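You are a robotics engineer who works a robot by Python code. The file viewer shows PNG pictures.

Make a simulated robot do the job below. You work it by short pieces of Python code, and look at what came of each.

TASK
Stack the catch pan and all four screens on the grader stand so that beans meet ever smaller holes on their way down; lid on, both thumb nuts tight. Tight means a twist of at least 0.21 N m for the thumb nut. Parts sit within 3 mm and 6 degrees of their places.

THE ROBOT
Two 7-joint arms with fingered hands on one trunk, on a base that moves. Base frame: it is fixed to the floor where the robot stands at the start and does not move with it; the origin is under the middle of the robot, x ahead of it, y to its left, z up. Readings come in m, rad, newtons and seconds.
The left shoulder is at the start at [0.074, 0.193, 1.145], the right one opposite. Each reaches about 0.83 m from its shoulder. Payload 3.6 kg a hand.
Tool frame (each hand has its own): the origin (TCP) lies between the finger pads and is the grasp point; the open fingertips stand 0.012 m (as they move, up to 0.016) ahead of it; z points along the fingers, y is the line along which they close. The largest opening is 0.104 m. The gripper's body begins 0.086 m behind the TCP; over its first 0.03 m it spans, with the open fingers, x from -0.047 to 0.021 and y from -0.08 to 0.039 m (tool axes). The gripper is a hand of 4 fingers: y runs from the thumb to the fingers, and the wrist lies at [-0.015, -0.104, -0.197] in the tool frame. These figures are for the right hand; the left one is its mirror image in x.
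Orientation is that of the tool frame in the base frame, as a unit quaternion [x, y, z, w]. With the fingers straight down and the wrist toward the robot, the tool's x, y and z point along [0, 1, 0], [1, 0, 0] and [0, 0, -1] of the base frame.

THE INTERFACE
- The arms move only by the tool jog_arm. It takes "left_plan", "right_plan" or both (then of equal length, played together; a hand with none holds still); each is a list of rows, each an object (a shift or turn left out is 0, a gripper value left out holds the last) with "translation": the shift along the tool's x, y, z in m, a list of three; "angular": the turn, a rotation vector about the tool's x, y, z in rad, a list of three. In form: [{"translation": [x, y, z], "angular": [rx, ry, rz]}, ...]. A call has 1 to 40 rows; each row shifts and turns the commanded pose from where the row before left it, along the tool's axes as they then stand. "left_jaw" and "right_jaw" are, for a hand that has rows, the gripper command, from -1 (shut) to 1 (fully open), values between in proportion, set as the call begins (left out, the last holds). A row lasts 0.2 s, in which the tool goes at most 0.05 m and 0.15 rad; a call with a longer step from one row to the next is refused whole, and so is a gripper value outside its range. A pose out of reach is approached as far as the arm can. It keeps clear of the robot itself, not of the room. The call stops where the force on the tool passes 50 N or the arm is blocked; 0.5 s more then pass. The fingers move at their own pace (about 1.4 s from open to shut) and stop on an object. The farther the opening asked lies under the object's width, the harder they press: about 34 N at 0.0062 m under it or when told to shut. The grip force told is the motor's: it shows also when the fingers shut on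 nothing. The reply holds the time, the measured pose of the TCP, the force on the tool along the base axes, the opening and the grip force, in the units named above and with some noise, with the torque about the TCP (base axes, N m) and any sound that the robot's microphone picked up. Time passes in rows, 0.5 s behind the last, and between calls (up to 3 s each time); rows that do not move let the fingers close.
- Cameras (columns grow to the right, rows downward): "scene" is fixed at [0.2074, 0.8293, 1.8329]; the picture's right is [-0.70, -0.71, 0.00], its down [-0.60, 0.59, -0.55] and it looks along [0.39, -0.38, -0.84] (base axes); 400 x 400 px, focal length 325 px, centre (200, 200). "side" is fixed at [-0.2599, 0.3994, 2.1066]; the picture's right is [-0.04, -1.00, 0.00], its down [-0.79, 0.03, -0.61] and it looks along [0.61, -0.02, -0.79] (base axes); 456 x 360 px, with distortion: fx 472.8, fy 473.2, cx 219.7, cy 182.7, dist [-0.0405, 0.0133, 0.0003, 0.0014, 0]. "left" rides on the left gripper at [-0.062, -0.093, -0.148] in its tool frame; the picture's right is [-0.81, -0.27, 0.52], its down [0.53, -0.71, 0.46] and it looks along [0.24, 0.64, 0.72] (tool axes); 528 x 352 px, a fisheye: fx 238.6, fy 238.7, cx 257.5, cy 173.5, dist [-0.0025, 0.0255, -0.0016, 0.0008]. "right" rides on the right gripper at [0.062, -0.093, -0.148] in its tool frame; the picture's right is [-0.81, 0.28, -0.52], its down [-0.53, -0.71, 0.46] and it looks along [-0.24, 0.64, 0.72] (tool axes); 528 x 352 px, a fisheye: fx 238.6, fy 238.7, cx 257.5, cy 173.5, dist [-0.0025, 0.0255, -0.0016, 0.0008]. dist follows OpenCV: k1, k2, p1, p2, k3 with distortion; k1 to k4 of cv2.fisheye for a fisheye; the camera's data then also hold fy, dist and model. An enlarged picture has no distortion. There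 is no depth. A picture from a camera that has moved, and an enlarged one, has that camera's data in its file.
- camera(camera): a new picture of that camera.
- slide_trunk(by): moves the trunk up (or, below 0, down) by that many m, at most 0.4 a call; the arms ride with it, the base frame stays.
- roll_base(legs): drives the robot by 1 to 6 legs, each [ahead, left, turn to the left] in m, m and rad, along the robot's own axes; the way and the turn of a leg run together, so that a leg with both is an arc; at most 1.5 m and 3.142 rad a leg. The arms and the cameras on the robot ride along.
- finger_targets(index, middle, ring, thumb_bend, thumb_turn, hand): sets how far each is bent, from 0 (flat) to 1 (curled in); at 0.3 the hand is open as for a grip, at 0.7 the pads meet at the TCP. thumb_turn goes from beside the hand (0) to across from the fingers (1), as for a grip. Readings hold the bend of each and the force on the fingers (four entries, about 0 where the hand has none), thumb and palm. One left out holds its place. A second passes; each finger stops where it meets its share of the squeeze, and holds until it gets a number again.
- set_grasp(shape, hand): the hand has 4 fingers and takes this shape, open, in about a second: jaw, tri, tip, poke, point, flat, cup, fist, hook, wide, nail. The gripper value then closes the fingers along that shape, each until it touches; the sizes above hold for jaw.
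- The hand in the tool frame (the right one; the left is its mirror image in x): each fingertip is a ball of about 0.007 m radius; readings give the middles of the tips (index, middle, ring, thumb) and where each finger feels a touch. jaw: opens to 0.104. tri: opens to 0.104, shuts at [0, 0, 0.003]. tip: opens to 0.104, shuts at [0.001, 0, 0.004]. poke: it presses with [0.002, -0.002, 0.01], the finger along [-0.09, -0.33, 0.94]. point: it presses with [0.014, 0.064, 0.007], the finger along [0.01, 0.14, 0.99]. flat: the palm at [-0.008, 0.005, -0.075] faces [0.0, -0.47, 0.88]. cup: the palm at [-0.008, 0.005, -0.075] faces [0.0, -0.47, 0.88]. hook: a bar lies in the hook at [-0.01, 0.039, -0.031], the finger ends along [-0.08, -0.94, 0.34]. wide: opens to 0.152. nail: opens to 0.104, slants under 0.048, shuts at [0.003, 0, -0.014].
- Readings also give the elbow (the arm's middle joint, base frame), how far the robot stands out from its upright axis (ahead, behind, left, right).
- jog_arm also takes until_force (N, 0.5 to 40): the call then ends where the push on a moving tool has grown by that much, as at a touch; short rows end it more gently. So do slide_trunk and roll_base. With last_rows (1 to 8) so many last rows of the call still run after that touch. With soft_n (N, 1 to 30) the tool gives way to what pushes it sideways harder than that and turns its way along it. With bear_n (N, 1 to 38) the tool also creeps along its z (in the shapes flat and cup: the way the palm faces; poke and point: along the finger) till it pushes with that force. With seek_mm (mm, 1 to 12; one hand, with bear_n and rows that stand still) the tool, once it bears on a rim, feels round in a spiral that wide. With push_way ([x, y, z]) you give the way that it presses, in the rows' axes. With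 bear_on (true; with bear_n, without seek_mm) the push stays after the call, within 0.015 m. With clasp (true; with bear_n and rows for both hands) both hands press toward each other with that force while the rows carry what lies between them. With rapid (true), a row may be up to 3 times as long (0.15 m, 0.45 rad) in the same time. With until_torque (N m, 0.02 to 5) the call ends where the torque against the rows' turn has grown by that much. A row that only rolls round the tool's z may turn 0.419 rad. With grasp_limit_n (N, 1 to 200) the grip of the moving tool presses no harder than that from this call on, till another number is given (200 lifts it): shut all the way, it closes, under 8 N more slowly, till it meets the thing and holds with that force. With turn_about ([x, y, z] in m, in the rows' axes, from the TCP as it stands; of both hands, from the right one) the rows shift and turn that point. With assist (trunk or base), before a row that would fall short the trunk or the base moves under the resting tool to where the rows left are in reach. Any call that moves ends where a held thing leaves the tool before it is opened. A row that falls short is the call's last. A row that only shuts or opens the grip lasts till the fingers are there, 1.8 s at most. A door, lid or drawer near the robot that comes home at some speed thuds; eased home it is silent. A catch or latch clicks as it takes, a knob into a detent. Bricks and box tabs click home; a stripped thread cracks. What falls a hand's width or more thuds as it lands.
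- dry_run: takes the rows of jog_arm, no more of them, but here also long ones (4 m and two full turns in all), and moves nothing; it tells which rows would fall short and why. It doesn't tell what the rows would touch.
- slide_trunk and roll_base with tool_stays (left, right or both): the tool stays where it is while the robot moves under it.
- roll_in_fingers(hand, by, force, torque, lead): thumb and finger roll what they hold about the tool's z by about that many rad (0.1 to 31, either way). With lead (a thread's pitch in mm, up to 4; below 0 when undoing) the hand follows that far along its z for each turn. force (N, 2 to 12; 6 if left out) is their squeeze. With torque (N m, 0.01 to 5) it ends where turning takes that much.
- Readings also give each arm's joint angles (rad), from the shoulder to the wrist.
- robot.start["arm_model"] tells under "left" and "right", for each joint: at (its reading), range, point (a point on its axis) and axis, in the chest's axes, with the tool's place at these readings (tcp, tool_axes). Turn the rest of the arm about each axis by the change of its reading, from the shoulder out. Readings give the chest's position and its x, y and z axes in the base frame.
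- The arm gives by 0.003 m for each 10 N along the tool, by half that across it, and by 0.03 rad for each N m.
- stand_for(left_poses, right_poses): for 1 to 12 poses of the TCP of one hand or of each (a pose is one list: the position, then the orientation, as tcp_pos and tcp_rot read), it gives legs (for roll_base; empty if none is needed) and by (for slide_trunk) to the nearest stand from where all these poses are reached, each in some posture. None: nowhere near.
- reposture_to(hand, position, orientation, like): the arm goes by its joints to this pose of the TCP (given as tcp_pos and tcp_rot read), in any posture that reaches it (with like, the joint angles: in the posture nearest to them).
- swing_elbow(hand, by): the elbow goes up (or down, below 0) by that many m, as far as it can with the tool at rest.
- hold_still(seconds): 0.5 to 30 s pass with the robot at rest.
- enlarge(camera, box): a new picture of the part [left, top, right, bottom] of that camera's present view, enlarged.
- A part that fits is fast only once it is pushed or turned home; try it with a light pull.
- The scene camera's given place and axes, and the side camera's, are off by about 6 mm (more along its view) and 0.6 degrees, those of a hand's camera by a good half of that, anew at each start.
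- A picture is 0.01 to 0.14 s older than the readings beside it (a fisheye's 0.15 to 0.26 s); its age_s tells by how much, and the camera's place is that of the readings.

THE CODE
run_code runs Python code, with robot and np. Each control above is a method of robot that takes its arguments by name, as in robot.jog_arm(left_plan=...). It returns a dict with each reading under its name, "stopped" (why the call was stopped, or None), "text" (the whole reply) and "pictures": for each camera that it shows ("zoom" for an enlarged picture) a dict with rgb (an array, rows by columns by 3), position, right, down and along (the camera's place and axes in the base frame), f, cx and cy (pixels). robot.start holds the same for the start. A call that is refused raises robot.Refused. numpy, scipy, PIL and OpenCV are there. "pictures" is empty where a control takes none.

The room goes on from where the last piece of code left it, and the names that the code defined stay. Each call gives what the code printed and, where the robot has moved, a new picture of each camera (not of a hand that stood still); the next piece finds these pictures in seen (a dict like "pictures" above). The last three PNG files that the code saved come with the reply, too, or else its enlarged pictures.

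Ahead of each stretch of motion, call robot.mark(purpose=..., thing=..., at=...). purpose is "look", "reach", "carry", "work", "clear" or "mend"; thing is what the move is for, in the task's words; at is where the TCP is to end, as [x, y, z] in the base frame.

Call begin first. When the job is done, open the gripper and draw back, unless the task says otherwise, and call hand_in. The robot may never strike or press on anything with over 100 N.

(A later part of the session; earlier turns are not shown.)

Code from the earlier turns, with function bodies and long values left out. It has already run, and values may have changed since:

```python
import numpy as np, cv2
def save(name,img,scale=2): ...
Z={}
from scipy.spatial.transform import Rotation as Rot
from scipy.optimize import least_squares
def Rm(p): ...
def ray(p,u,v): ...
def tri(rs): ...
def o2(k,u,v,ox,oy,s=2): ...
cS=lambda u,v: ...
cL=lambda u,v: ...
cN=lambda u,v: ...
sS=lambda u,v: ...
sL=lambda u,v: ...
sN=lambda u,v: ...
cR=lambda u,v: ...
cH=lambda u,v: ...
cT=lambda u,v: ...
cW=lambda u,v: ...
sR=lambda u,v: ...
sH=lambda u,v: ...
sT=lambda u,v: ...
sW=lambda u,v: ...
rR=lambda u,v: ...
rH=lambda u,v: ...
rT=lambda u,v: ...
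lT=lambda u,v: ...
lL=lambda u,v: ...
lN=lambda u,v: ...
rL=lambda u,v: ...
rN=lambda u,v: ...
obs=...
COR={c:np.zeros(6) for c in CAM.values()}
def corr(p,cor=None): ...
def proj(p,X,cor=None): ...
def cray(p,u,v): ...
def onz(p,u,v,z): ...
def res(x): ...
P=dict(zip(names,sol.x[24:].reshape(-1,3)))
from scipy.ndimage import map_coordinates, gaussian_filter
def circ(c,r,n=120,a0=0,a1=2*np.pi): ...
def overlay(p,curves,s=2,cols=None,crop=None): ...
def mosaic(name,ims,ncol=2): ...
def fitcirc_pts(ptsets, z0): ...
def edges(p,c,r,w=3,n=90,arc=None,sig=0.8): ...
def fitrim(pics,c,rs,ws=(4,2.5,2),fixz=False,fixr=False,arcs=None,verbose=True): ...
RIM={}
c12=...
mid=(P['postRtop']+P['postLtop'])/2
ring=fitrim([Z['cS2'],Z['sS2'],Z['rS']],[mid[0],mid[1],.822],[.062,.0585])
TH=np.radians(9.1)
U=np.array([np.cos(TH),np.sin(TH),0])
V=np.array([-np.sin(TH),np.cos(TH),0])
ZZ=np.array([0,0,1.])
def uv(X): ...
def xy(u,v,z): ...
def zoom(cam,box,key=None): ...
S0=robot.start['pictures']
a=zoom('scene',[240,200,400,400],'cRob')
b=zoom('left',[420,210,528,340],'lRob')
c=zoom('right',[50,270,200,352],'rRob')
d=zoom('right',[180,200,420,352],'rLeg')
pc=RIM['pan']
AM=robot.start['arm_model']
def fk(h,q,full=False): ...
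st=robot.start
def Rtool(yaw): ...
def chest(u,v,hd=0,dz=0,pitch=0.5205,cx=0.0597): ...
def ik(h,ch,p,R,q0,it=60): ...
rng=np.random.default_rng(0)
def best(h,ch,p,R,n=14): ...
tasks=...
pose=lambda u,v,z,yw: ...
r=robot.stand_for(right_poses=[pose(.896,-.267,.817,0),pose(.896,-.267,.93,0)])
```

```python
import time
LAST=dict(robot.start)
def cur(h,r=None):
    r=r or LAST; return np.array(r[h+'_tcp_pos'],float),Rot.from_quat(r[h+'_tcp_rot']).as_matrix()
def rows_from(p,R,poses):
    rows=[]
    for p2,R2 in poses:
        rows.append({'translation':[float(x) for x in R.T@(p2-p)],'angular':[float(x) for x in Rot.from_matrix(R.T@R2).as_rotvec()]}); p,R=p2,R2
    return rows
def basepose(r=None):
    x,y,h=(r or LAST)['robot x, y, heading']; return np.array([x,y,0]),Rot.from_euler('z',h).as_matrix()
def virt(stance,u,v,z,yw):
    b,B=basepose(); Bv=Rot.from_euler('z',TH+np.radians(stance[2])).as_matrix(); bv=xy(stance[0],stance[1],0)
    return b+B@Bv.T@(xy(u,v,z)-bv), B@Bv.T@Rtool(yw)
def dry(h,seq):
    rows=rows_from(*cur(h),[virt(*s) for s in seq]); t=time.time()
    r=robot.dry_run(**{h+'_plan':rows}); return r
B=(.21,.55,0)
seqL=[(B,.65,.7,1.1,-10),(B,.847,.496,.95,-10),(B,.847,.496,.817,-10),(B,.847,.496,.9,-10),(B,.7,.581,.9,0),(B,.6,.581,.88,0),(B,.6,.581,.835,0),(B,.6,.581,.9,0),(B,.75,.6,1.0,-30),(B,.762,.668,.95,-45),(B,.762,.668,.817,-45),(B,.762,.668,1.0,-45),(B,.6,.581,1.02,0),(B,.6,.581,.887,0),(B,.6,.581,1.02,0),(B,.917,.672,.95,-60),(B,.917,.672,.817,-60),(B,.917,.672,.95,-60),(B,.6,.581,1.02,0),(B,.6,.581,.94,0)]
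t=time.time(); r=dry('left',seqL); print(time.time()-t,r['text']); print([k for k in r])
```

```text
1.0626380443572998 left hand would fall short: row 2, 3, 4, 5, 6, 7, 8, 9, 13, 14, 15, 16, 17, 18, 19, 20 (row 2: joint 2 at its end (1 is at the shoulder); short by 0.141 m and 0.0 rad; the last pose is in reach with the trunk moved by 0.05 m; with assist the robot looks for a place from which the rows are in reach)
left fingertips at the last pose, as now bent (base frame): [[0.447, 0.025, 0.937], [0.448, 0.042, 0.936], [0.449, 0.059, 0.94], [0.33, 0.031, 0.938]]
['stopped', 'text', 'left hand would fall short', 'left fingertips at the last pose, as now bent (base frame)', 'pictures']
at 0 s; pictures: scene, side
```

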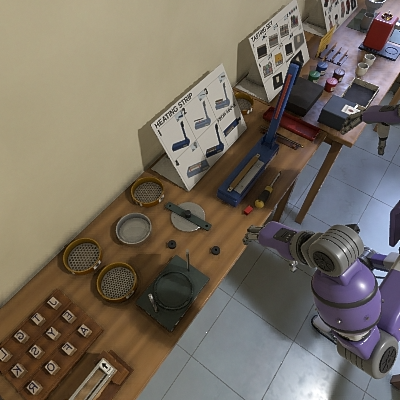

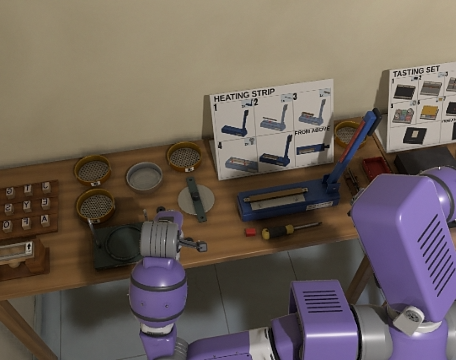

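```python
def rotb(a,t):
    K=np.array([[0,-a[2],a[1]],[a[2],0,-a[0]],[-a[1],a[0],0]]); return np.eye(3)+np.sin(t)[:,None,None]*K+(1-np.cos(t))[:,None,None]*(K@K)
def fkb(h,Q):
    m=AM[h]; n=len(Q); R=np.tile(np.eye(3),(n,1,1)); t=np.zeros((n,3)); pts=[];axs=[]
    for i in range(7):
        p=np.array(m['point'][i]); a=np.array(m['axis'][i]); a=a/np.linalg.norm(a)
        pts.append(R@p+t); axs.append(R@a); Ri=rotb(a,Q[:,i]-m['at'][i])
        t=np.einsum('nij,nj->ni',R,p-Ri@p)+t; R=R@Ri
    return R@np.array(m['tcp'])+t,R@np.array(m['tool_axes']).T,np.stack(pts,1),np.stack(axs,1)
def ikb(h,Pt,Rt,Q0,it=70):
    lim=np.array(AM[h]['range']); Q=Q0.copy()
    for k in range(it):
        T,RT,pts,axs=fkb(h,Q); e=np.c_[Pt-T,0.3*Rot.from_matrix(Rt@RT.transpose(0,2,1)).as_rotvec()]
        J=np.concatenate([np.cross(axs,T[:,None]-pts).transpose(0,2,1),0.3*axs.transpose(0,2,1)],1)
        Ji=J.transpose(0,2,1)@np.linalg.inv(J@J.transpose(0,2,1)+1e-4*np.eye(6))
        g=np.exp(-(Q-lim[:,0])/.25)-np.exp(-(lim[:,1]-Q)/.25)
        dq=np.einsum('nij,nj->ni',Ji,e)
        if k<it-8: dq+=np.einsum('nij,nj->ni',np.eye(7)-Ji@J,0.4*g)
        dq*=np.minimum(1,0.3/np.abs(dq).max(1))[:,None]; Q=np.clip(Q+dq,lim[:,0],lim[:,1])
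    T,RT,pts,axs=fkb(h,Q); err=np.linalg.norm(Pt-T,axis=1)+0.3*Rot.from_matrix(Rt@RT.transpose(0,2,1)).magnitude()
    mg=np.minimum(Q-lim[:,0],lim[:,1]-Q).min(1); return Q,np.where(err<1e-3,mg,-err*5),pts
SEED={'L-':('left',[1.4,.5,-1.0,1.6,.7,-1.3,0]),'R-':('right',[1.4,.5,-1.0,1.6,.7,-1.3,.7]),'R+':('right',[2,.4,-1.6,1.6,-2.2,1.4,-1.5])}
def ev(key,items):
    h,q0=SEED[key]; Pt=[];Rt=[];CH=[]
    for stance,u,v,z,yw in items:
        c,C=chest(*stance); Pt.append(C.T@(xy(u,v,z)-c)); Rt.append(C.T@Rtool(yw)); CH.append((c,C))
    Q,m,pts=ikb(h,np.array(Pt),np.array(Rt),np.tile(np.array(q0,float),(len(Pt),1)))
    return Q,m,np.array([[uv(c+C@p) for p in ps] for (c,C),ps in zip(CH,pts)])
yaws=[-60,-45,-30,-15,0,15,30,45,60]
for key in SEED:
  print(key,yaws)
  for du,dv in [(.38,.0),(.38,.1),(.45,0),(.45,.1)]:
    for z in (.835,.94,1.02):
        sg=1 if key[0]=='L' else -1
        Q,m,pts=ev(key,[((0,0,0),du,-sg*dv,z,y) for y in yaws]); print(du,dv,z,np.round(m,2))
```

```text
L- [-60, -45, -30, -15, 0, 15, 30, 45, 60]
0.38 0.0 0.835 [ 0.22  0.16  0.13  0.14  0.17  0.16  0.08  0.   -0.24]
0.38 0.0 0.94 [ 0.14  0.08  0.04  0.05  0.09  0.16  0.25 -0.73 -1.02]
0.38 0.0 1.02 [0.18 0.11 0.08 0.09 0.13 0.19 0.29 0.27 0.2 ]
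0.38 0.1 0.835 [ 0.4   0.36  0.36  0.39  0.34  0.05 -0.07 -0.36 -0.72]
0.38 0.1 0.94 [ 0.32  0.28  0.28  0.31  0.38  0.32  0.24 -1.14 -1.49]
0.38 0.1 1.02 [0.36 0.32 0.31 0.34 0.4  0.34 0.29 0.22 0.16]
0.45 0 0.835 [ 0.47  0.4   0.36  0.35  0.38  0.39  0.1   0.03 -0.19]
0.45 0 0.94 [ 0.4   0.33  0.28  0.27  0.3   0.36  0.37  0.34 -0.92]
0.45 0 1.02 [0.43 0.36 0.31 0.3  0.33 0.38 0.32 0.28 0.26]
0.45 0.1 0.835 [ 0.64  0.58  0.56  0.51  0.44  0.38  0.02 -0.23 -0.59]
0.45 0.1 0.94 [0.57 0.51 0.49 0.51 0.48 0.4  0.3  0.22 0.15]
0.45 0.1 1.02 [0.6  0.54 0.52 0.54 0.45 0.38 0.32 0.25 0.17]
R- [-60, -45, -30, -15, 0, 15, 30, 45, 60]
0.38 0.0 0.835 [-0.04  0.15  0.27  0.24  0.17  0.14  0.13  0.16  0.22]
0.38 0.0 0.94 [0.07 0.21 0.25 0.16 0.09 0.05 0.04 0.08 0.14]
0.38 0.0 1.02 [0.2  0.27 0.29 0.19 0.13 0.09 0.08 0.11 0.18]
0.38 0.1 0.835 [0.06 0.16 0.22 0.3  0.38 0.39 0.36 0.36 0.4 ]
0.38 0.1 0.94 [0.11 0.17 0.24 0.32 0.38 0.31 0.28 0.28 0.32]
0.38 0.1 1.02 [0.16 0.22 0.29 0.34 0.4  0.34 0.31 0.32 0.36]
0.45 0 0.835 [0.21 0.31 0.35 0.4  0.38 0.35 0.36 0.4  0.47]
0.45 0 0.94 [0.29 0.34 0.37 0.36 0.3  0.27 0.28 0.33 0.4 ]
0.45 0 1.02 [0.26 0.28 0.32 0.38 0.33 0.3  0.31 0.36 0.43]
0.45 0.1 0.835 [0.14 0.21 0.29 0.38 0.46 0.54 0.56 0.58 0.64]
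0.45 0.1 0.94 [0.15 0.22 0.3  0.4  0.48 0.51 0.49 0.51 0.57]
0.45 0.1 1.02 [0.17 0.25 0.32 0.38 0.45 0.54 0.52 0.54 0.6 ]
R+ [-60, -45, -30, -15, 0, 15, 30, 45, 60]
0.38 0.0 0.835 [0.34 0.36 0.33 0.24 0.18 0.14 0.13 0.16 0.22]
0.38 0.0 0.94 [0.32 0.34 0.25 0.16 0.09 0.05 0.05 0.08 0.14]
0.38 0.0 1.02 [0.23 0.26 0.29 0.19 0.13 0.09 0.08 0.11 0.18]
0.38 0.1 0.835 [0.1  0.14 0.2  0.27 0.37 0.39 0.35 0.36 0.4 ]
0.38 0.1 0.94 [0.13 0.17 0.24 0.32 0.38 0.31 0.28 0.28 0.33]
0.38 0.1 1.02 [0.17 0.23 0.29 0.34 0.41 0.34 0.31 0.32 0.36]
0.45 0 0.835 [0.35 0.38 0.42 0.44 0.38 0.35 0.36 0.4  0.45]
0.45 0 0.94 [0.32 0.35 0.39 0.36 0.3  0.27 0.28 0.33 0.32]
0.45 0 1.02 [0.25 0.29 0.33 0.39 0.33 0.31 0.31 0.36 0.24]
0.45 0.1 0.835 [0.13 0.19 0.27 0.36 0.46 0.45 0.42 0.49 0.59]
0.45 0.1 0.94 [0.15 0.22 0.3  0.39 0.49 0.51 0.49 0.51 0.51]
0.45 0.1 1.02 [0.17 0.25 0.32 0.39 0.47 0.54 0.52 0.54 0.42]
at 0 s; pictures: none, as the robot has not moved
```

```python
A=(.225,-.06,0); Bn=(.17,.575,0); Bf=(.235,.555,0)
seqR=[(A,.6,-.31,1.02,0),(A,.78,-.30,.95,0),(A,.896,-.267,.9,0),(A,.896,-.267,.817,0),(A,.896,-.267,.93,0),(A,.8,-.3,.95,0),(A,.62,-.31,1.0,0),
(Bn,.6,.581,1.03,10),(Bn,.6,.581,.86,10),(Bn,.6,.581,1.03,10),(Bf,.8,.38,1.0,-20),(Bf,.916,.346,.9,-45),(Bf,.916,.346,.817,-45),(Bf,.916,.346,.9,-45),(Bn,.6,.581,1.03,10),(Bn,.6,.581,.915,10),(Bn,.6,.581,1.03,10),
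(Bn,.732,.336,.9,-50),(Bn,.732,.336,.828,-50),(Bn,.732,.336,1.0,-50),(Bn,.6,.581,1.03,36),(Bn,.6,.581,.98,36),(Bn,.6,.501,1.03,36),(Bn,.573,.387,.81,20),(Bn,.6,.501,1.0,20),(Bn,.708,.458,.81,0),(Bn,.6,.661,1.0,20)]
r=dry('right',seqR); print(r['text'])
for key,seq in (('R+',seqR),):
    Q,m,pts=ev(key,seq)
    for s,q,mm,p in zip(seq,Q,m,pts): print(s[1:],round(mm,2),np.round(q,2),'elbow',np.round(p[3],2))
seqL=[(Bn,.75,.6,1.05,-20),(Bn,.847,.496,.92,-20),(Bn,.847,.496,.817,-20),(Bn,.847,.496,.9,-20),(Bn,.7,.581,.9,0),(Bn,.6,.581,.88,0),(Bn,.6,.581,.835,0),(Bn,.6,.581,1.0,0),(Bn,.762,.668,1.0,-45),(Bn,.762,.668,.817,-45),(Bn,.762,.668,1.0,-45),(Bn,.6,.581,1.02,0),(Bn,.6,.581,.887,0),(Bn,.6,.581,1.02,0),(Bf,.917,.672,.95,-60),(Bf,.917,.672,.817,-60),(Bf,.917,.672,.95,-60),(Bn,.6,.581,1.02,0),(Bn,.6,.581,.94,0)]
Q,m,pts=ev('L-',seqL)
for s,q,mm,p in zip(seqL,Q,m,pts): print(s[1:],round(mm,2),np.round(q,2),'elbow',np.round(p[3],2))
r=dry('left',seqL); print(r['text'])
```

```text
Traceback (most recent call last):
  File "code14", line 6, in <module>
    r=dry('right',seqR); print(r['text'])
  File "code12", line 19, in dry
    r=robot.dry_run(**{h+'_plan':rows}); return r
Refused: row 24 goes too far
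at 0 s; pictures: scene, side
```

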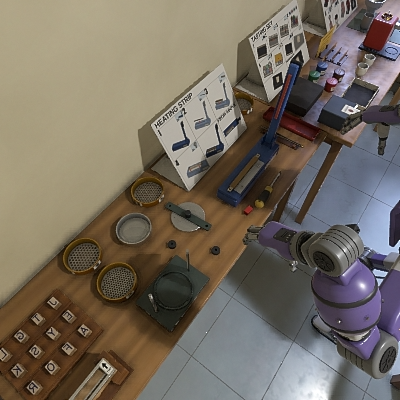

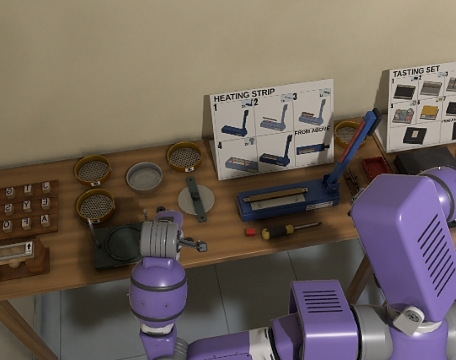

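```python
r=dry('right',seqR[:22]); print(r['text'])
Q,m,pts=ev('R+',seqR)
for s,q,mm,p in zip(seqR,Q,m,pts): print(s[1:],round(mm,2),np.round(q,2),'elbow',np.round(p[3],2))
seqL=[(Bn,.75,.6,1.05,-20),(Bn,.847,.496,.92,-20),(Bn,.847,.496,.817,-20),(Bn,.847,.496,.9,-20),(Bn,.7,.581,.9,0),(Bn,.6,.581,.88,0),(Bn,.6,.581,.835,0),(Bn,.6,.581,1.0,0),(Bn,.762,.668,1.0,-45),(Bn,.762,.668,.817,-45),(Bn,.762,.668,1.0,-45),(Bn,.6,.581,1.02,0),(Bn,.6,.581,.887,0),(Bn,.6,.581,1.02,0),(Bf,.917,.672,.95,-60),(Bf,.917,.672,.817,-60),(Bf,.917,.672,.95,-60),(Bn,.6,.581,1.02,0),(Bn,.6,.581,.94,0)]
Q,m,pts=ev('L-',seqL)
for s,q,mm,p in zip(seqL,Q,m,pts): print(s[1:],round(mm,2),np.round(q,2),'elbow',np.round(p[3],2))
r=dry('left',seqL); print(r['text'])
```

```text
right hand would fall short: row 1, 2, 7, 8 (row 1: joint 4 at its end (1 is at the shoulder); short by 0.166 m and 0.0 rad; another posture of the arm reaches the last pose; with assist the robot looks for a place from which the rows are in reach)
right fingertips at the last pose, as now bent (base frame): [[0.47, 0.045, 0.977], [0.481, 0.032, 0.976], [0.491, 0.018, 0.98], [0.379, -0.029, 0.978]]
(0.6, -0.31, 1.02, 0) -0.26 [ 1.95  1.53 -1.07  2.51 -1.83  1.45 -2.07] elbow [ 0.34 -0.56  1.15]
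(0.78, -0.3, 0.95, 0) 0.53 [ 2.03  1.1  -1.49  1.98 -2.1   1.21 -2.18] elbow [ 0.47 -0.52  1.14]
(0.896, -0.267, 0.9, 0) 0.72 [ 2.04  0.74 -1.64  1.42 -2.07  0.99 -2.29] elbow [ 0.55 -0.44  1.13]
(0.896, -0.267, 0.817, 0) 0.69 [ 1.91  0.69 -1.71  1.34 -2.18  0.83 -2.21] elbow [ 0.56 -0.43  1.09]
(0.896, -0.267, 0.93, 0) 0.69 [ 2.08  0.74 -1.61  1.43 -2.03  1.04 -2.32] elbow [ 0.55 -0.44  1.14]
(0.8, -0.3, 0.95, 0) 0.62 [ 2.04  1.05 -1.5   1.89 -2.09  1.19 -2.21] elbow [ 0.48 -0.51  1.14]
(0.62, -0.31, 1.0, 0) -0.12 [ 1.95  1.49 -1.18  2.51 -1.93  1.41 -2.06] elbow [ 0.36 -0.56  1.15]
(0.6, 0.581, 1.03, 10) 0.27 [ 2.42  0.5  -1.58  2.25 -1.9   1.51 -1.54] elbow [0.52 0.26 1.24]
(0.6, 0.581, 0.86, 10) 0.27 [ 2.1   0.44 -1.9   2.24 -2.43  1.41 -1.35] elbow [0.54 0.27 1.14]
(0.6, 0.581, 1.03, 10) 0.27 [ 2.42  0.5  -1.58  2.25 -1.9   1.51 -1.54] elbow [0.52 0.26 1.24]
(0.8, 0.38, 1.0, -20) 0.5 [ 2.31  0.81 -1.67  1.93 -2.06  1.51 -1.66] elbow [0.54 0.16 1.19]
(0.916, 0.346, 0.9, -45) 0.62 [ 2.13  0.49 -1.81  1.23 -2.12  1.38 -1.5 ] elbow [0.6  0.24 1.15]
(0.916, 0.346, 0.817, -45) 0.66 [ 1.98  0.44 -1.84  1.13 -2.21  1.26 -1.43] elbow [0.6  0.26 1.11]
(0.916, 0.346, 0.9, -45) 0.62 [ 2.13  0.49 -1.81  1.23 -2.12  1.38 -1.5 ] elbow [0.6  0.24 1.15]
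(0.6, 0.581, 1.03, 10) 0.27 [ 2.42  0.5  -1.58  2.25 -1.9   1.51 -1.54] elbow [0.52 0.26 1.24]
(0.6, 0.581, 0.915, 10) 0.23 [ 2.22  0.46 -1.81  2.28 -2.26  1.44 -1.39] elbow [0.54 0.27 1.17]
(0.6, 0.581, 1.03, 10) 0.27 [ 2.42  0.5  -1.58  2.25 -1.9   1.51 -1.54] elbow [0.52 0.26 1.24]
(0.732, 0.336, 0.9, -50) 0.44 [ 2.23  0.79 -1.9   1.84 -2.14  1.57 -1.15] elbow [0.49 0.18 1.17]
(0.732, 0.336, 0.828, -50) 0.52 [ 2.06  0.75 -1.92  1.78 -2.28  1.48 -1.09] elbow [0.49 0.19 1.13]
(0.732, 0.336, 1.0, -50) 0.34 [ 2.44  0.79 -1.86  1.84 -1.96  1.67 -1.27] elbow [0.47 0.18 1.22]
(0.6, 0.581, 1.03, 36) 0.28 [ 2.25  0.64 -1.43  2.24 -1.87  1.32 -2.1 ] elbow [0.51 0.22 1.19]
(0.6, 0.581, 0.98, 36) 0.24 [ 2.17  0.64 -1.53  2.27 -2.03  1.27 -2.06] elbow [0.51 0.22 1.17]
(0.6, 0.501, 1.03, 36) 0.19 [ 2.18  0.92 -1.35  2.32 -1.79  1.29 -2.31] elbow [0.46 0.15 1.17]
(0.573, 0.387, 0.81, 20) 0.12 [ 1.33  1.27 -1.32  2.39 -2.61  0.99 -2.15] elbow [0.34 0.09 1.07]
(0.6, 0.501, 1.0, 20) 0.12 [ 2.22  0.86 -1.49  2.4  -1.99  1.4  -1.91] elbow [0.47 0.16 1.18]
(0.708, 0.458, 0.81, 0) 0.35 [ 1.9   0.75 -1.79  1.94 -2.51  1.16 -1.67] elbow [0.49 0.19 1.09]
(0.6, 0.661, 1.0, 20) 0.42 [ 2.34  0.28 -1.62  2.1  -2.    1.42 -1.6 ] elbow [0.55 0.33 1.22]
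(0.75, 0.6, 1.05, -20) 0.65 [ 2.19  0.53 -1.38  1.71  1.21 -1.36  0.85] elbow [0.53 0.9  1.18]
(0.847, 0.496, 0.92, -20) 0.46 [ 1.92  0.06 -1.34  1.01  0.94 -1.12  0.64] elbow [0.56 0.76 1.1 ]
(0.847, 0.496, 0.817, -20) 0.41 [ 1.74  0.01 -1.34  0.87  0.8  -0.95  0.61] elbow [0.54 0.74 1.04]
(0.847, 0.496, 0.9, -20) 0.45 [ 1.88  0.05 -1.34  0.99  0.91 -1.1   0.64] elbow [0.55 0.76 1.09]
(0.7, 0.581, 0.9, 0) 0.55 [ 2.02  0.46 -1.64  1.92  0.82 -1.45  1.54] elbow [0.54 0.88 1.12]
(0.6, 0.581, 0.88, 0) 0.25 [ 2.12  0.43 -1.85  2.26  0.8  -1.55  1.92] elbow [0.54 0.87 1.15]
(0.6, 0.581, 0.835, 0) 0.3 [ 1.89  0.45 -1.79  2.21  0.61 -1.6   1.83] elbow [0.53 0.88 1.08]
(0.6, 0.581, 1.0, 0) 0.24 [ 2.42  0.46 -1.69  2.27  1.19 -1.56  1.83] elbow [0.52 0.88 1.24]
(0.762, 0.668, 1.0, -45) 0.77 [ 1.92  0.7  -1.16  1.63  1.39 -1.24  0.1 ] elbow [0.5  0.95 1.11]
(0.762, 0.668, 0.817, -45) 0.97 [ 1.46  0.63 -1.04  1.55  1.09 -1.02 -0.04] elbow [0.47 0.93 1.  ]
(0.762, 0.668, 1.0, -45) 0.77 [ 1.92  0.7  -1.16  1.63  1.39 -1.24  0.1 ] elbow [0.5  0.95 1.11]
(0.6, 0.581, 1.02, 0) 0.26 [ 2.46  0.47 -1.65  2.26  1.25 -1.57  1.8 ] elbow [0.52 0.88 1.25]
(0.6, 0.581, 0.887, 0) 0.25 [ 2.15  0.43 -1.85  2.27  0.82 -1.54  1.92] elbow [0.54 0.87 1.15]
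(0.6, 0.581, 1.02, 0) 0.26 [ 2.46  0.47 -1.65  2.26  1.25 -1.57  1.8 ] elbow [0.52 0.88 1.25]
(0.917, 0.672, 0.95, -60) 0.76 [ 1.9   0.43 -1.1   0.9   1.58 -1.25 -0.68] elbow [0.6  0.85 1.1 ]
(0.917, 0.672, 0.817, -60) 0.7 [ 1.68  0.34 -1.03  0.73  1.51 -1.09 -0.88] elbow [0.6  0.83 1.04]
(0.917, 0.672, 0.95, -60) 0.76 [ 1.9   0.43 -1.1   0.9   1.58 -1.25 -0.68] elbow [0.6  0.85 1.1 ]
(0.6, 0.581, 1.02, 0) 0.26 [ 2.46  0.47 -1.65  2.26  1.25 -1.57  1.8 ] elbow [0.52 0.88 1.25]
(0.6, 0.581, 0.94, 0) 0.22 [ 2.3   0.44 -1.8   2.29  1.   -1.54  1.9 ] elbow [0.54 0.88 1.2 ]
left hand would fall short: row 1, 2, 3, 4, 5, 6, 7, 8, 9, 12, 13, 14, 15, 16, 17, 18, 19 (row 1: joint 2 at its end (1 is at the shoulder); short by 0.013 m and 0.017 rad; the last pose is in reach with the trunk moved by 0.05 m; with assist the robot looks for a place from which the rows are in reach)
left fingertips at the last pose, as now bent (base frame): [[0.487, 0.0, 0.937], [0.488, 0.017, 0.936], [0.489, 0.034, 0.94], [0.37, 0.006, 0.938]]
at 0 s; pictures: scene, side
```

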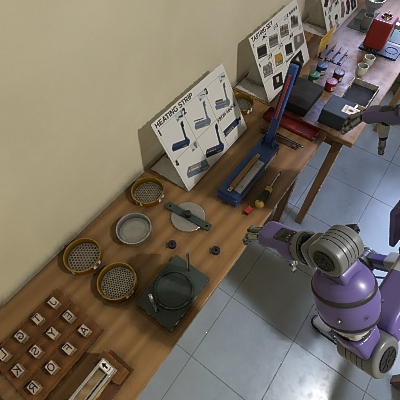

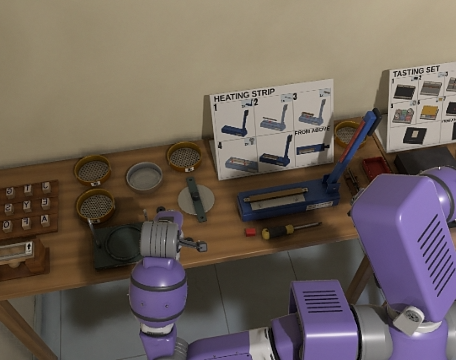

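```python
from scipy.interpolate import PchipInterpolator, CubicSpline
LOG=[]
def show(r,hs=('left','right')):
    global LAST
    if 'left_tcp_pos' in r: LAST=r
    LOG.append({k:v for k,v in r.items() if k!='pictures'})
    print('t',r.get('time_s'),'stopped:',r['stopped'],'base',uv(basepose(r)[0])[:2],round(np.degrees(r['robot x, y, heading'][2]-TH),2))
    for h in hs:
        p,R=cur(h,r); yw=np.degrees(np.arctan2(R[1,1],R[0,1])-TH)
        print(h,'uvz',uv(p),'yaw %.2f'%yw,'tilt',np.round(np.degrees([R[:,2]@U,R[:,2]@V]),2),'F',r[h+'_contact_force'],'M',r[h+'_moment'],'w',r[h+'_gripper_width'],'g',r[h+'_grasp_force'])
        print('   q',r[h+'_joint angles'],'elbow',np.round(uv(r[h+'_elbow']),2),'ff',r[h+'_finger forces'])
    known=set(robot.start)|{'pictures'}
    for k in r:
        if k not in known: print('  *',k,r[k])
    return r
def path(p0,R0,wps,vmax=.042,wmax=.12,n=None,ease=True):
    Ps=np.array([p0]+[w[0] for w in wps]); Rs=[R0]+[w[1] for w in wps]
    rv=np.array([Rot.from_matrix(R@R0.T).as_rotvec() for R in Rs])
    d=np.maximum(np.linalg.norm(np.diff(Ps,axis=0),axis=1)/vmax,np.linalg.norm(np.diff(rv,axis=0),axis=1)/wmax)+1e-6
    s=np.r_[0,np.cumsum(d)]; f=PchipInterpolator(s,np.c_[Ps,rv])
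    ss=np.linspace(0,s[-1],400); Y=f(ss); dd=np.maximum(np.linalg.norm(np.diff(Y[:,:3],axis=0),axis=1)/vmax,np.linalg.norm(np.diff(Y[:,3:],axis=0),axis=1)/wmax)+1e-9
    L=np.r_[0,np.cumsum(dd)]
    n=n or max(2,int(np.ceil(L[-1]))+(2 if ease else 0))
    w=np.ones(n)
    if ease and n>=4: w[0]=w[-1]=.35; w[1]=w[-2]=.75
    t=np.interp(np.cumsum(w)/w.sum()*L[-1],L,ss); Y=f(t)
    return [(y[:3],Rot.from_rotvec(y[3:]).as_matrix()@R0) for y in Y]
W=lambda u,v,z,yw:(xy(u,v,z),Rtool(yw))
def plan(h,wps,start=None,**kw):
    p,R=start or cur(h); return rows_from(p,R,path(p,R,wps,**kw))
def go(h,wps,jaw=None,still=0,check=True,pk={},start=None,**kw):
    rows=plan(h,wps,start=start,**pk)+[{'translation':[0,0,0]}]*still
    if check:
        t=robot.dry_run(**{h+'_plan':rows})['text']
        if 'would fall short' in t and 'none' not in t.split('\n')[0] and 'no row' not in t.split('\n')[0]: print('NOT MOVED:',t); return None
    if jaw is not None: kw[h+'_jaw']=jaw
    return show(robot.jog_arm(**{h+'_plan':rows},**kw),(h,))
def Wrel(x,y,z,yw):
    b,B=basepose(); return b+B@np.array([x,y,z]), B@Rtool(yw-np.degrees(TH))
wps=[Wrel(.45,-.02,1.09,4),Wrel(.5,-.15,1.01,10),Wrel(.5,-.26,.96,15)]
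print(robot.dry_run(right_plan=plan('right',wps))['text'])
robot.mark(purpose='reach',thing='screen 12',at=[float(x) for x in xy(.896,-.267,.82)])
r=show(robot.set_grasp(shape='wide',hand='right'),('right',)); print(r['right_fingertips'],r['right_bend'])
r=go('right',wps)
```

```text
every row is in reach
right fingertips at the last pose, as now bent (base frame): [[0.552, -0.239, 0.956], [0.557, -0.255, 0.955], [0.561, -0.272, 0.959], [0.44, -0.275, 0.957]]
t 0.9 stopped: None base [-0.0026 -0.0002] -9.04
right uvz [ 0.3558 -0.0196  1.1345] yaw -9.26 tilt [ 0.07 -0.09] F [-0.4, 0.2, 0.3] M [-0.02, -0.02, 0.0] w 0.1501 g 0.0
   q [2.449, 0.225, -1.159, 2.166, -1.623, 2.011, -1.272] elbow [ 0.32 -0.29  1.26] ff [0.1, 0.0, 0.0, 0.1, 0.0, 0.0]
[[0.0059, 0.0824, -0.0136], [-0.0118, 0.083, -0.012], [-0.0285, 0.0813, -0.0152], [-0.0007, -0.0825, -0.0141]] [0.13, 0.17, 0.14, 0.0, 1.0]
t 3.8 stopped: None base [-0.0026 -0.0002] -9.04
right uvz [ 0.4496 -0.3349  0.9589] yaw 6.01 tilt [-0.08 -0.08] F [0.6, -1.1, 0.1] M [0.01, 0.0, -0.07] w 0.1516 g 0.1
   q [2.035, 1.321, -1.48, 2.126, -1.923, 1.066, -2.517] elbow [ 0.1  -0.51  1.15] ff [0.0, 0.0, 0.1, 0.1, 0.1, 0.0]
  * right joints allow a turn about the tool's z of [5.76, -0.175]
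at 4 s; pictures: scene, right, side
```

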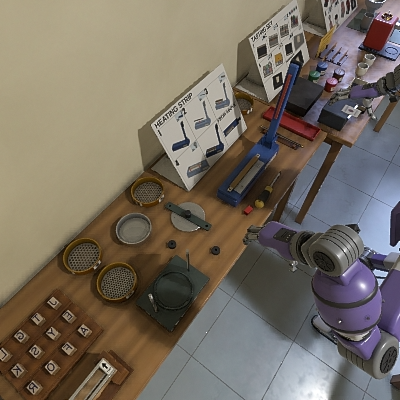

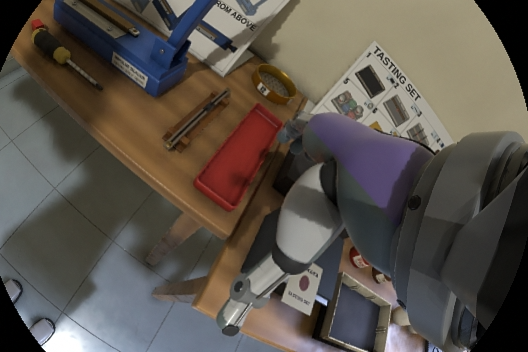

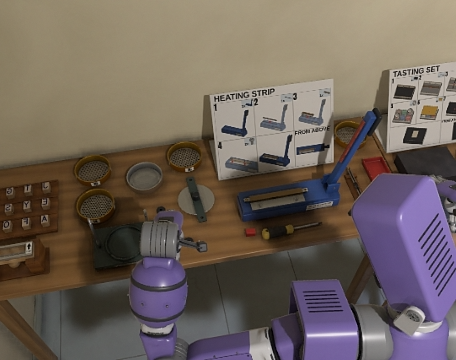

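```python
a=zoom('right',[244,56,304,116],'r12a')
b=zoom('right',[20,0,240,160],'rSe')
c=zoom('scene',[280,60,400,160],'cT2')
d=zoom('right',[230,200,380,350],'rT2')
x=fitrim([a],RIM['12'][:3],[.0616,.0581],ws=(8,4,2),fixz=True,fixr=True); print(uv(x[:3]))
x=fitrim([a,Z['sD'],Z['cD']],x[:3],[.0616,.0581],ws=(3,2),fixr=True); print(uv(x[:3]))
mosaic('o1.png',[overlay(a,[circ(x[:3],x[3]),circ(x[:3],x[4])],s=1),overlay(b,[np.array([P[k] for k in ('pin','scrR','eyeR','tip','dhole','s1BR','scrL')])],s=1),overlay(c,[],s=1),overlay(d,[],s=1)])
```

```text
[ 0.9294 -0.1276  0.8305  0.0616  0.0581] n 35 inl 0.74
[ 0.8975 -0.273   0.8305]
[ 0.9311 -0.1283  0.8301  0.0616  0.0581] n 230 inl 0.61
[ 0.899  -0.2739  0.8301]
at 4 s; pictures: o1.png
```

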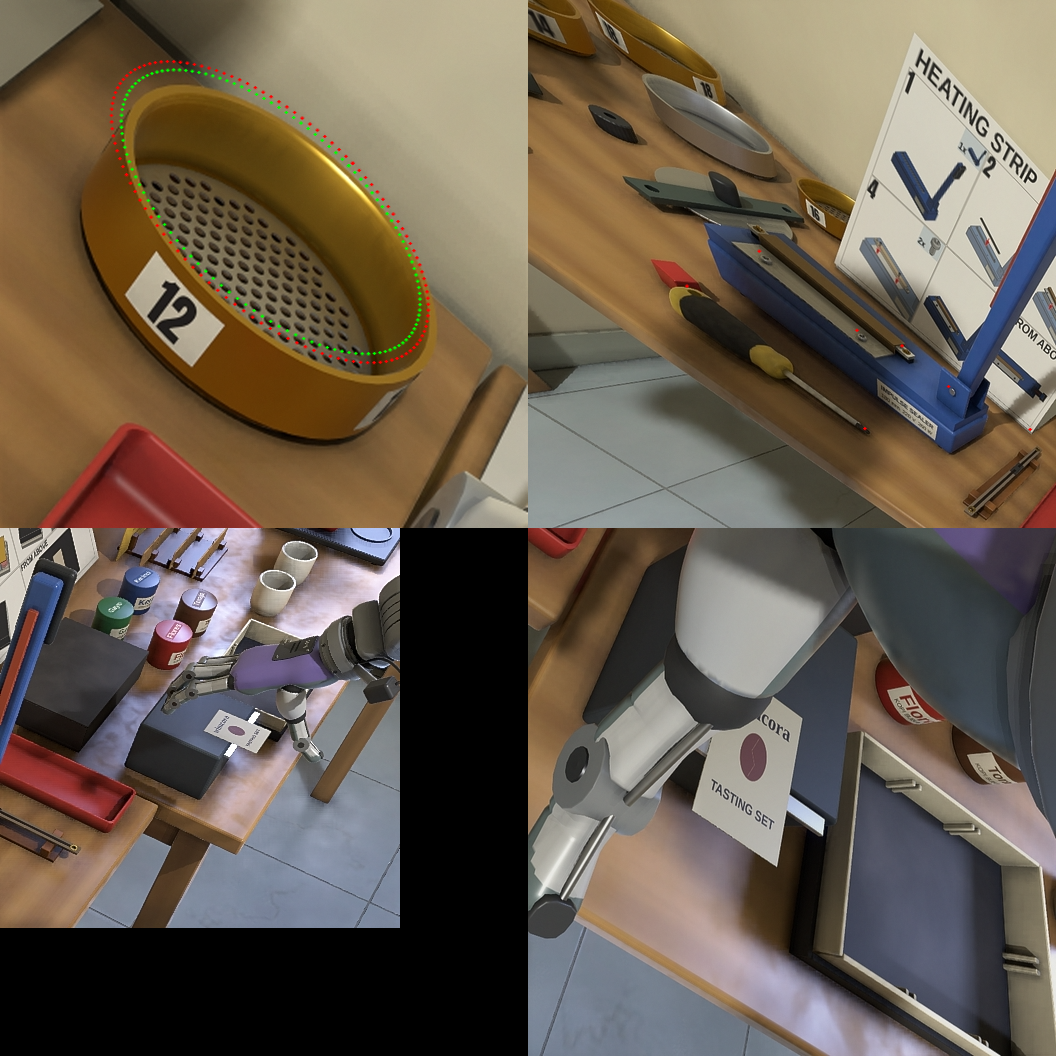

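```python
a=zoom('right',[100,0,200,100],'r2a'); b=zoom('right',[30,20,120,100],'r2b'); c=zoom('right',[180,0,290,90],'r2c'); d=zoom('right',[290,30,400,140],'r2d')
print(a['position'],a['along'],seen['right']['position'],seen['right']['along'],a['age_s'])
allP=np.array(list(P.values()))
mosaic('o1.png',[overlay(p,[allP],s=1) for p in (a,b,c,d)])
```

```text
[ 0.3919 -0.2225  1.1061] [ 0.6842 -0.0702 -0.7259] [ 0.3919 -0.2225  1.1061] [ 0.6842 -0.0702 -0.7259] 0.239
at 4 s; pictures: o1.png
```

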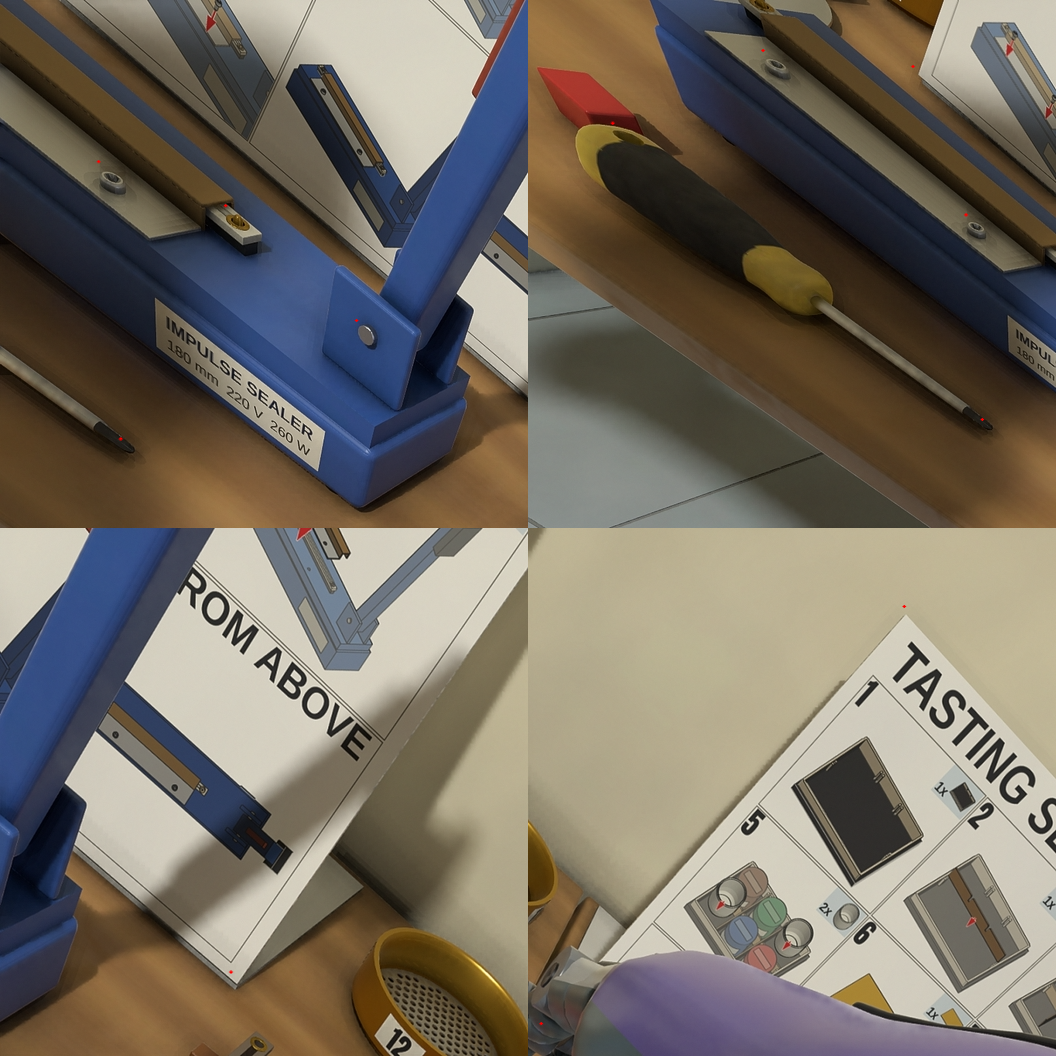

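```python
r=robot.camera(camera='right'); print(r['text'])
p=r['pictures']['right']; print(p['position'],p['along'])
o_new={'scrR':[('r2a',112,179),('r2b',976-528,228)],'eyeR':[('r2a',237,219)],'pin':[('r2a',367,335)],'tip':[('r2a',133,451)],'scrL':[('r2b',775-528,66)],'dhole':[('r2b',627-528,138)],'s1BL':[('r2b',920-528,76)],'s1BR':[('r2c',237,984-528)],'s2TL':[('r2d',906-528,615-528)]}
def pnp(o):
    def rr(x): return np.concatenate([proj(Z[c],P[k],{Z[c]['cam']:x})[0]-[u+.5,v+.5] for k in o for c,u,v in o[k]])
    s=least_squares(rr,np.zeros(6),x_scale=.01,loss='soft_l1'); return s
s=pnp(o_new); print(s.x[:3]*1000,np.degrees(s.x[3:]),np.round(s.fun,1))
for rr,pp in ((robot.start,S0['right']),(LAST,Z['r2a'])):
    T,R=cur('right',rr); print(R.T@(pp['position']-T),(R.T@Rm(pp)).T.ravel())
```

```text
taken
[ 0.3919 -0.2225  1.1061] [ 0.6842 -0.0702 -0.7259]
[-4.0849 -0.6962 -6.4785] [ 0.15    0.077  -0.0114] [-0.5 -1.1 -0.6 -1.3 -0.4  1.4  0.1 -0.8  0.4  1.1 -0.  -0.7  0.6  0.8 -0.5  0.9  0.6 -1.6  0.   1.6]
[ 0.0624 -0.0934 -0.1492] [-0.8096  0.2788 -0.5164 -0.5349 -0.7127  0.4538 -0.2416  0.6437  0.7263]
[ 0.063  -0.0919 -0.1471] [-0.8094  0.2759 -0.5185 -0.5335 -0.7142  0.4531 -0.2453  0.6434  0.7252]
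at 4 s; pictures: none, as the robot has not moved
```

```python
for k,v in o_new.items(): obs[k]=obs[k]+v
obs['cNR']=obs['cNR'][:2]
def pkey(p): return (p['cam'],)+tuple(np.round(p['position'],4))
PC={}
def corr(p,cor=None):
    c=(cor or COR)[p['cam']]
    if cor is None: c=c+PC.get(pkey(p),0)
    elif pkey(p) in cor: c=c+cor[pkey(p)]
    if '_R' not in p:
        Uu,_,Vt=np.linalg.svd(Rm(p)); p['_R']=Uu@Vt
    R=p['_R']
    return np.array(p['position'])+R@c[:3], R@Rot.from_rotvec(c[3:]).as_matrix()
LEVEL=[('postRtop','postLtop'),('holeF','holeN'),('nut1','nut2'),('cFR','cNR'),('s1TL','s1TR'),('s1BL','s1BR'),('eyeL','eyeR'),('scrL','scrR')]
def bundle(sp=.001,sr=.002,extra=None,verbose=True):
    global P
    names=list(obs); cams=list(COR)
    keys=sorted({pkey(Z[c]) for k in names for c,_,_ in obs[k] if Z[c]['cam'] in('left','right')})
    X0=np.array([P[k] if k in P else tri([cray(Z[c],u,v) for c,u,v in obs[k]])[0] for k in names]); nc=6*(4+len(keys))
    bypic={}
    for i,k in enumerate(names):
        for c,u,v in obs[k]: bypic.setdefault(c,[]).append((i,u+.5,v+.5))
    bypic={c:np.array(v) for c,v in bypic.items()}
    def res(x):
        cor={c:x[6*i:6*i+6] for i,c in enumerate(cams+keys)}; X=x[nc:].reshape(-1,3); Pp=dict(zip(names,X)); r=[]
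        for c,a in bypic.items(): r.append(((proj(Z[c],X[a[:,0].astype(int)],cor)-a[:,1:])/0.9).ravel())
        r=np.concatenate(r); r=np.sign(r)*np.sqrt(2*(np.sqrt(1+r**2)-1)); r=[r]
        for c in cams:
            s=1 if c in('scene','side') else .6
            r+=[cor[c][:3]/(np.array([.004,.004,.006])*s),cor[c][3:]/(0.007*s)]
        for k in keys: r+=[cor[k][:3]/sp,cor[k][3:]/sr]
        r.append([(Pp[a][2]-Pp[b][2])/0.0004 for a,b in LEVEL])
        if extra: r.append(extra(Pp,cor))
        return np.concatenate(r)
    s=least_squares(res,np.r_[np.concatenate([COR[c] for c in cams]),np.concatenate([PC.get(k,np.zeros(6)) for k in keys]),X0.ravel()],x_scale=0.01)
    for i,c in enumerate(cams+keys):
        (COR if i<4 else PC)[c]=s.x[6*i:6*i+6]
        if verbose: print(c if i<4 else c[0],np.round(s.x[6*i:6*i+3]*1000,1),np.round(np.degrees(s.x[6*i+3:6*i+6]),2))
    P=dict(zip(names,s.x[nc:].reshape(-1,3)))
    print('cost',s.cost,'holes',np.linalg.norm(P['holeF']-P['holeN']),'posts',np.linalg.norm(P['postRtop']-P['postLtop']))
    for k in ('postRtop','postLtop','nut2','s1BR'): print(k,uv(P[k]))
bundle(.0001,.0002); bundle(.001,.002)
```

```text
scene [-5.2 -0.2 -4.6] [ 0.11 -0.55  0.03]
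side [-1.5 -1.7 -6.1] [-0.19 -0.17 -0.08]
left [-0.5 -0.5  5.9] [ 0.16 -0.02  0.07]
right [2.3 3.4 0.1] [ 0.06  0.15 -0.13]
left [-0. -0.  0.] [ 0. -0.  0.]
right [0. 0. 0.] [-0.  0. -0.]
right [ 0. -0. -0.] [ 0. -0.  0.]
cost 36.11271685627862 holes 0.16258552618758074 posts 0.1621103816269038
postRtop [0.6068 0.503  0.9736]
postLtop [0.6067 0.6651 0.9735]
nut2 [0.5804 0.3872 0.8056]
s1BR [ 0.8089 -0.1825  0.7944]
scene [-3.6 -0.  -2.3] [ 0.12 -0.5  -0.04]
side [-1.4 -1.6 -2.4] [-0.21 -0.16 -0.14]
left [-0.3 -0.6  4.2] [ 0.11 -0.    0.01]
right [ 1.   2.3 -1.6] [ 0.12  0.13 -0.14]
left [-0.  -0.1  0.3] [ 0.03 -0.    0.  ]
right [0.4 0.9 0.3] [-0.01  0.05 -0.05]
right [-0.3 -0.5 -0.4] [ 0.04 -0.02  0.02]
cost 33.53577454254244 holes 0.16168831465436123 posts 0.16128377462206475
postRtop [0.6042 0.502  0.9758]
postLtop [0.604  0.6633 0.9757]
nut2 [0.5779 0.3866 0.8088]
s1BR [ 0.8053 -0.1797  0.7984]
at 4 s; pictures: none, as the robot has not moved
```

```python
def leg_to(frm,to):
    # frm,to: (u,v,heading deg in the table frame)
    th=np.radians(to[2]-frm[2]); h=np.radians(frm[2]); d=np.array(to[:2])-np.array(frm[:2])
    d=np.array([[np.cos(h),np.sin(h)],[-np.sin(h),np.cos(h)]])@d
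    if abs(th)>1e-6:
        a,b=np.sin(th)/th,(1-np.cos(th))/th; d=np.linalg.solve([[a,-b],[b,a]],d)
    return [float(d[0]),float(d[1]),float(th)]
def here():
    b,_=basepose(); return (*uv(b)[:2],np.degrees(LAST['robot x, y, heading'][2]-TH))
A=(.23,-.06,0)
leg=leg_to(here(),A); print(leg)
r=show(robot.roll_base(legs=[leg])); print(r['stands out'])
```

```text
[0.23679968965449164, -0.04132660356248245, 0.157824961931484]
t 5.9 stopped: None base [ 0.2336 -0.0599] 0.12
left uvz [0.5538 0.426  1.1161] yaw 0.07 tilt [-0.09 -0.07] F [1.0, 1.1, -0.1] M [-0.02, 0.06, -0.03] w 0.1037 g 0.1
   q [0.056, 1.239, 1.393, 1.986, 1.541, -1.869, 0.093] elbow [0.28 0.44 1.08] ff [0.1, 0.0, 0.0, 0.0, 0.0, 0.0]
right uvz [ 0.7309 -0.3178  0.9588] yaw 15.14 tilt [ 0.01 -0.16] F [0.1, 0.4, -0.1] M [0.0, 0.01, -0.03] w 0.1516 g 0.1
   q [2.035, 1.318, -1.48, 2.126, -1.925, 1.07, -2.512] elbow [ 0.41 -0.55  1.15] ff [0.1, 0.1, 0.0, 0.0, 0.1, 0.1]
[0.596, 0.264, 0.577, 0.555]
at 6 s; pictures: scene, right, left, side
```

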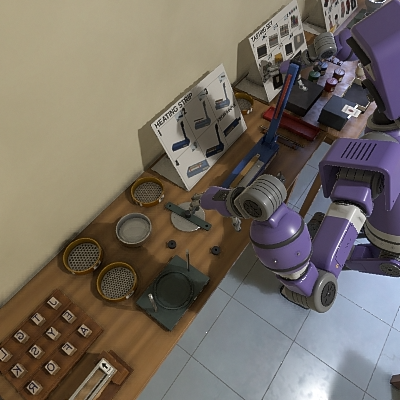

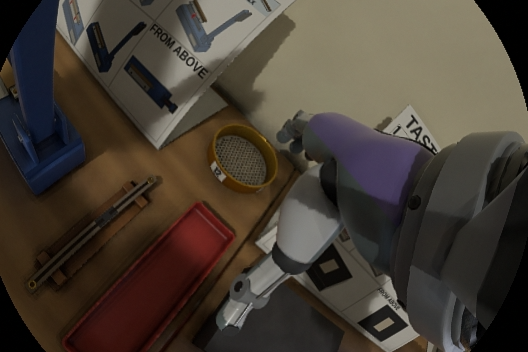

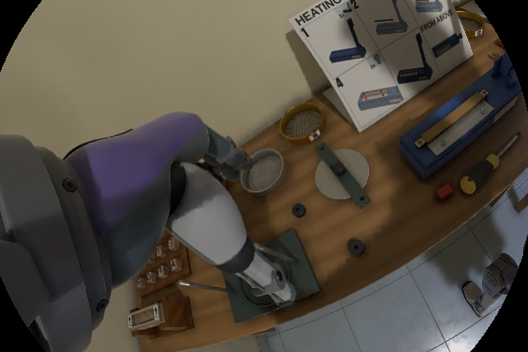

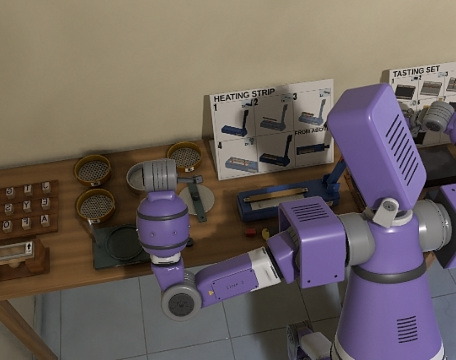

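```python
a=zoom('right',[198,112,290,204],'r12b'); b=zoom('right',[120,70,240,190],'r3a')
c=zoom('left',[305,135,385,215],'l2L'); d=zoom('left',[285,190,375,270],'l2N'); e=zoom('left',[170,230,330,330],'l2S'); f=zoom('left',[400,80,528,210],'l2T')
g=zoom('left',[232,140,292,200],'l2P'); h=zoom('left',[275,90,375,150],'l216')
allP=np.array(list(P.values()))
mosaic('o1.png',[overlay(p,[allP],s=1) for p in (a,b,c,d)])
mosaic('o2.png',[overlay(p,[allP],s=1) for p in (e,f,g,h)])
```

```text
at 6 s; pictures: o1.png, o2.png
```

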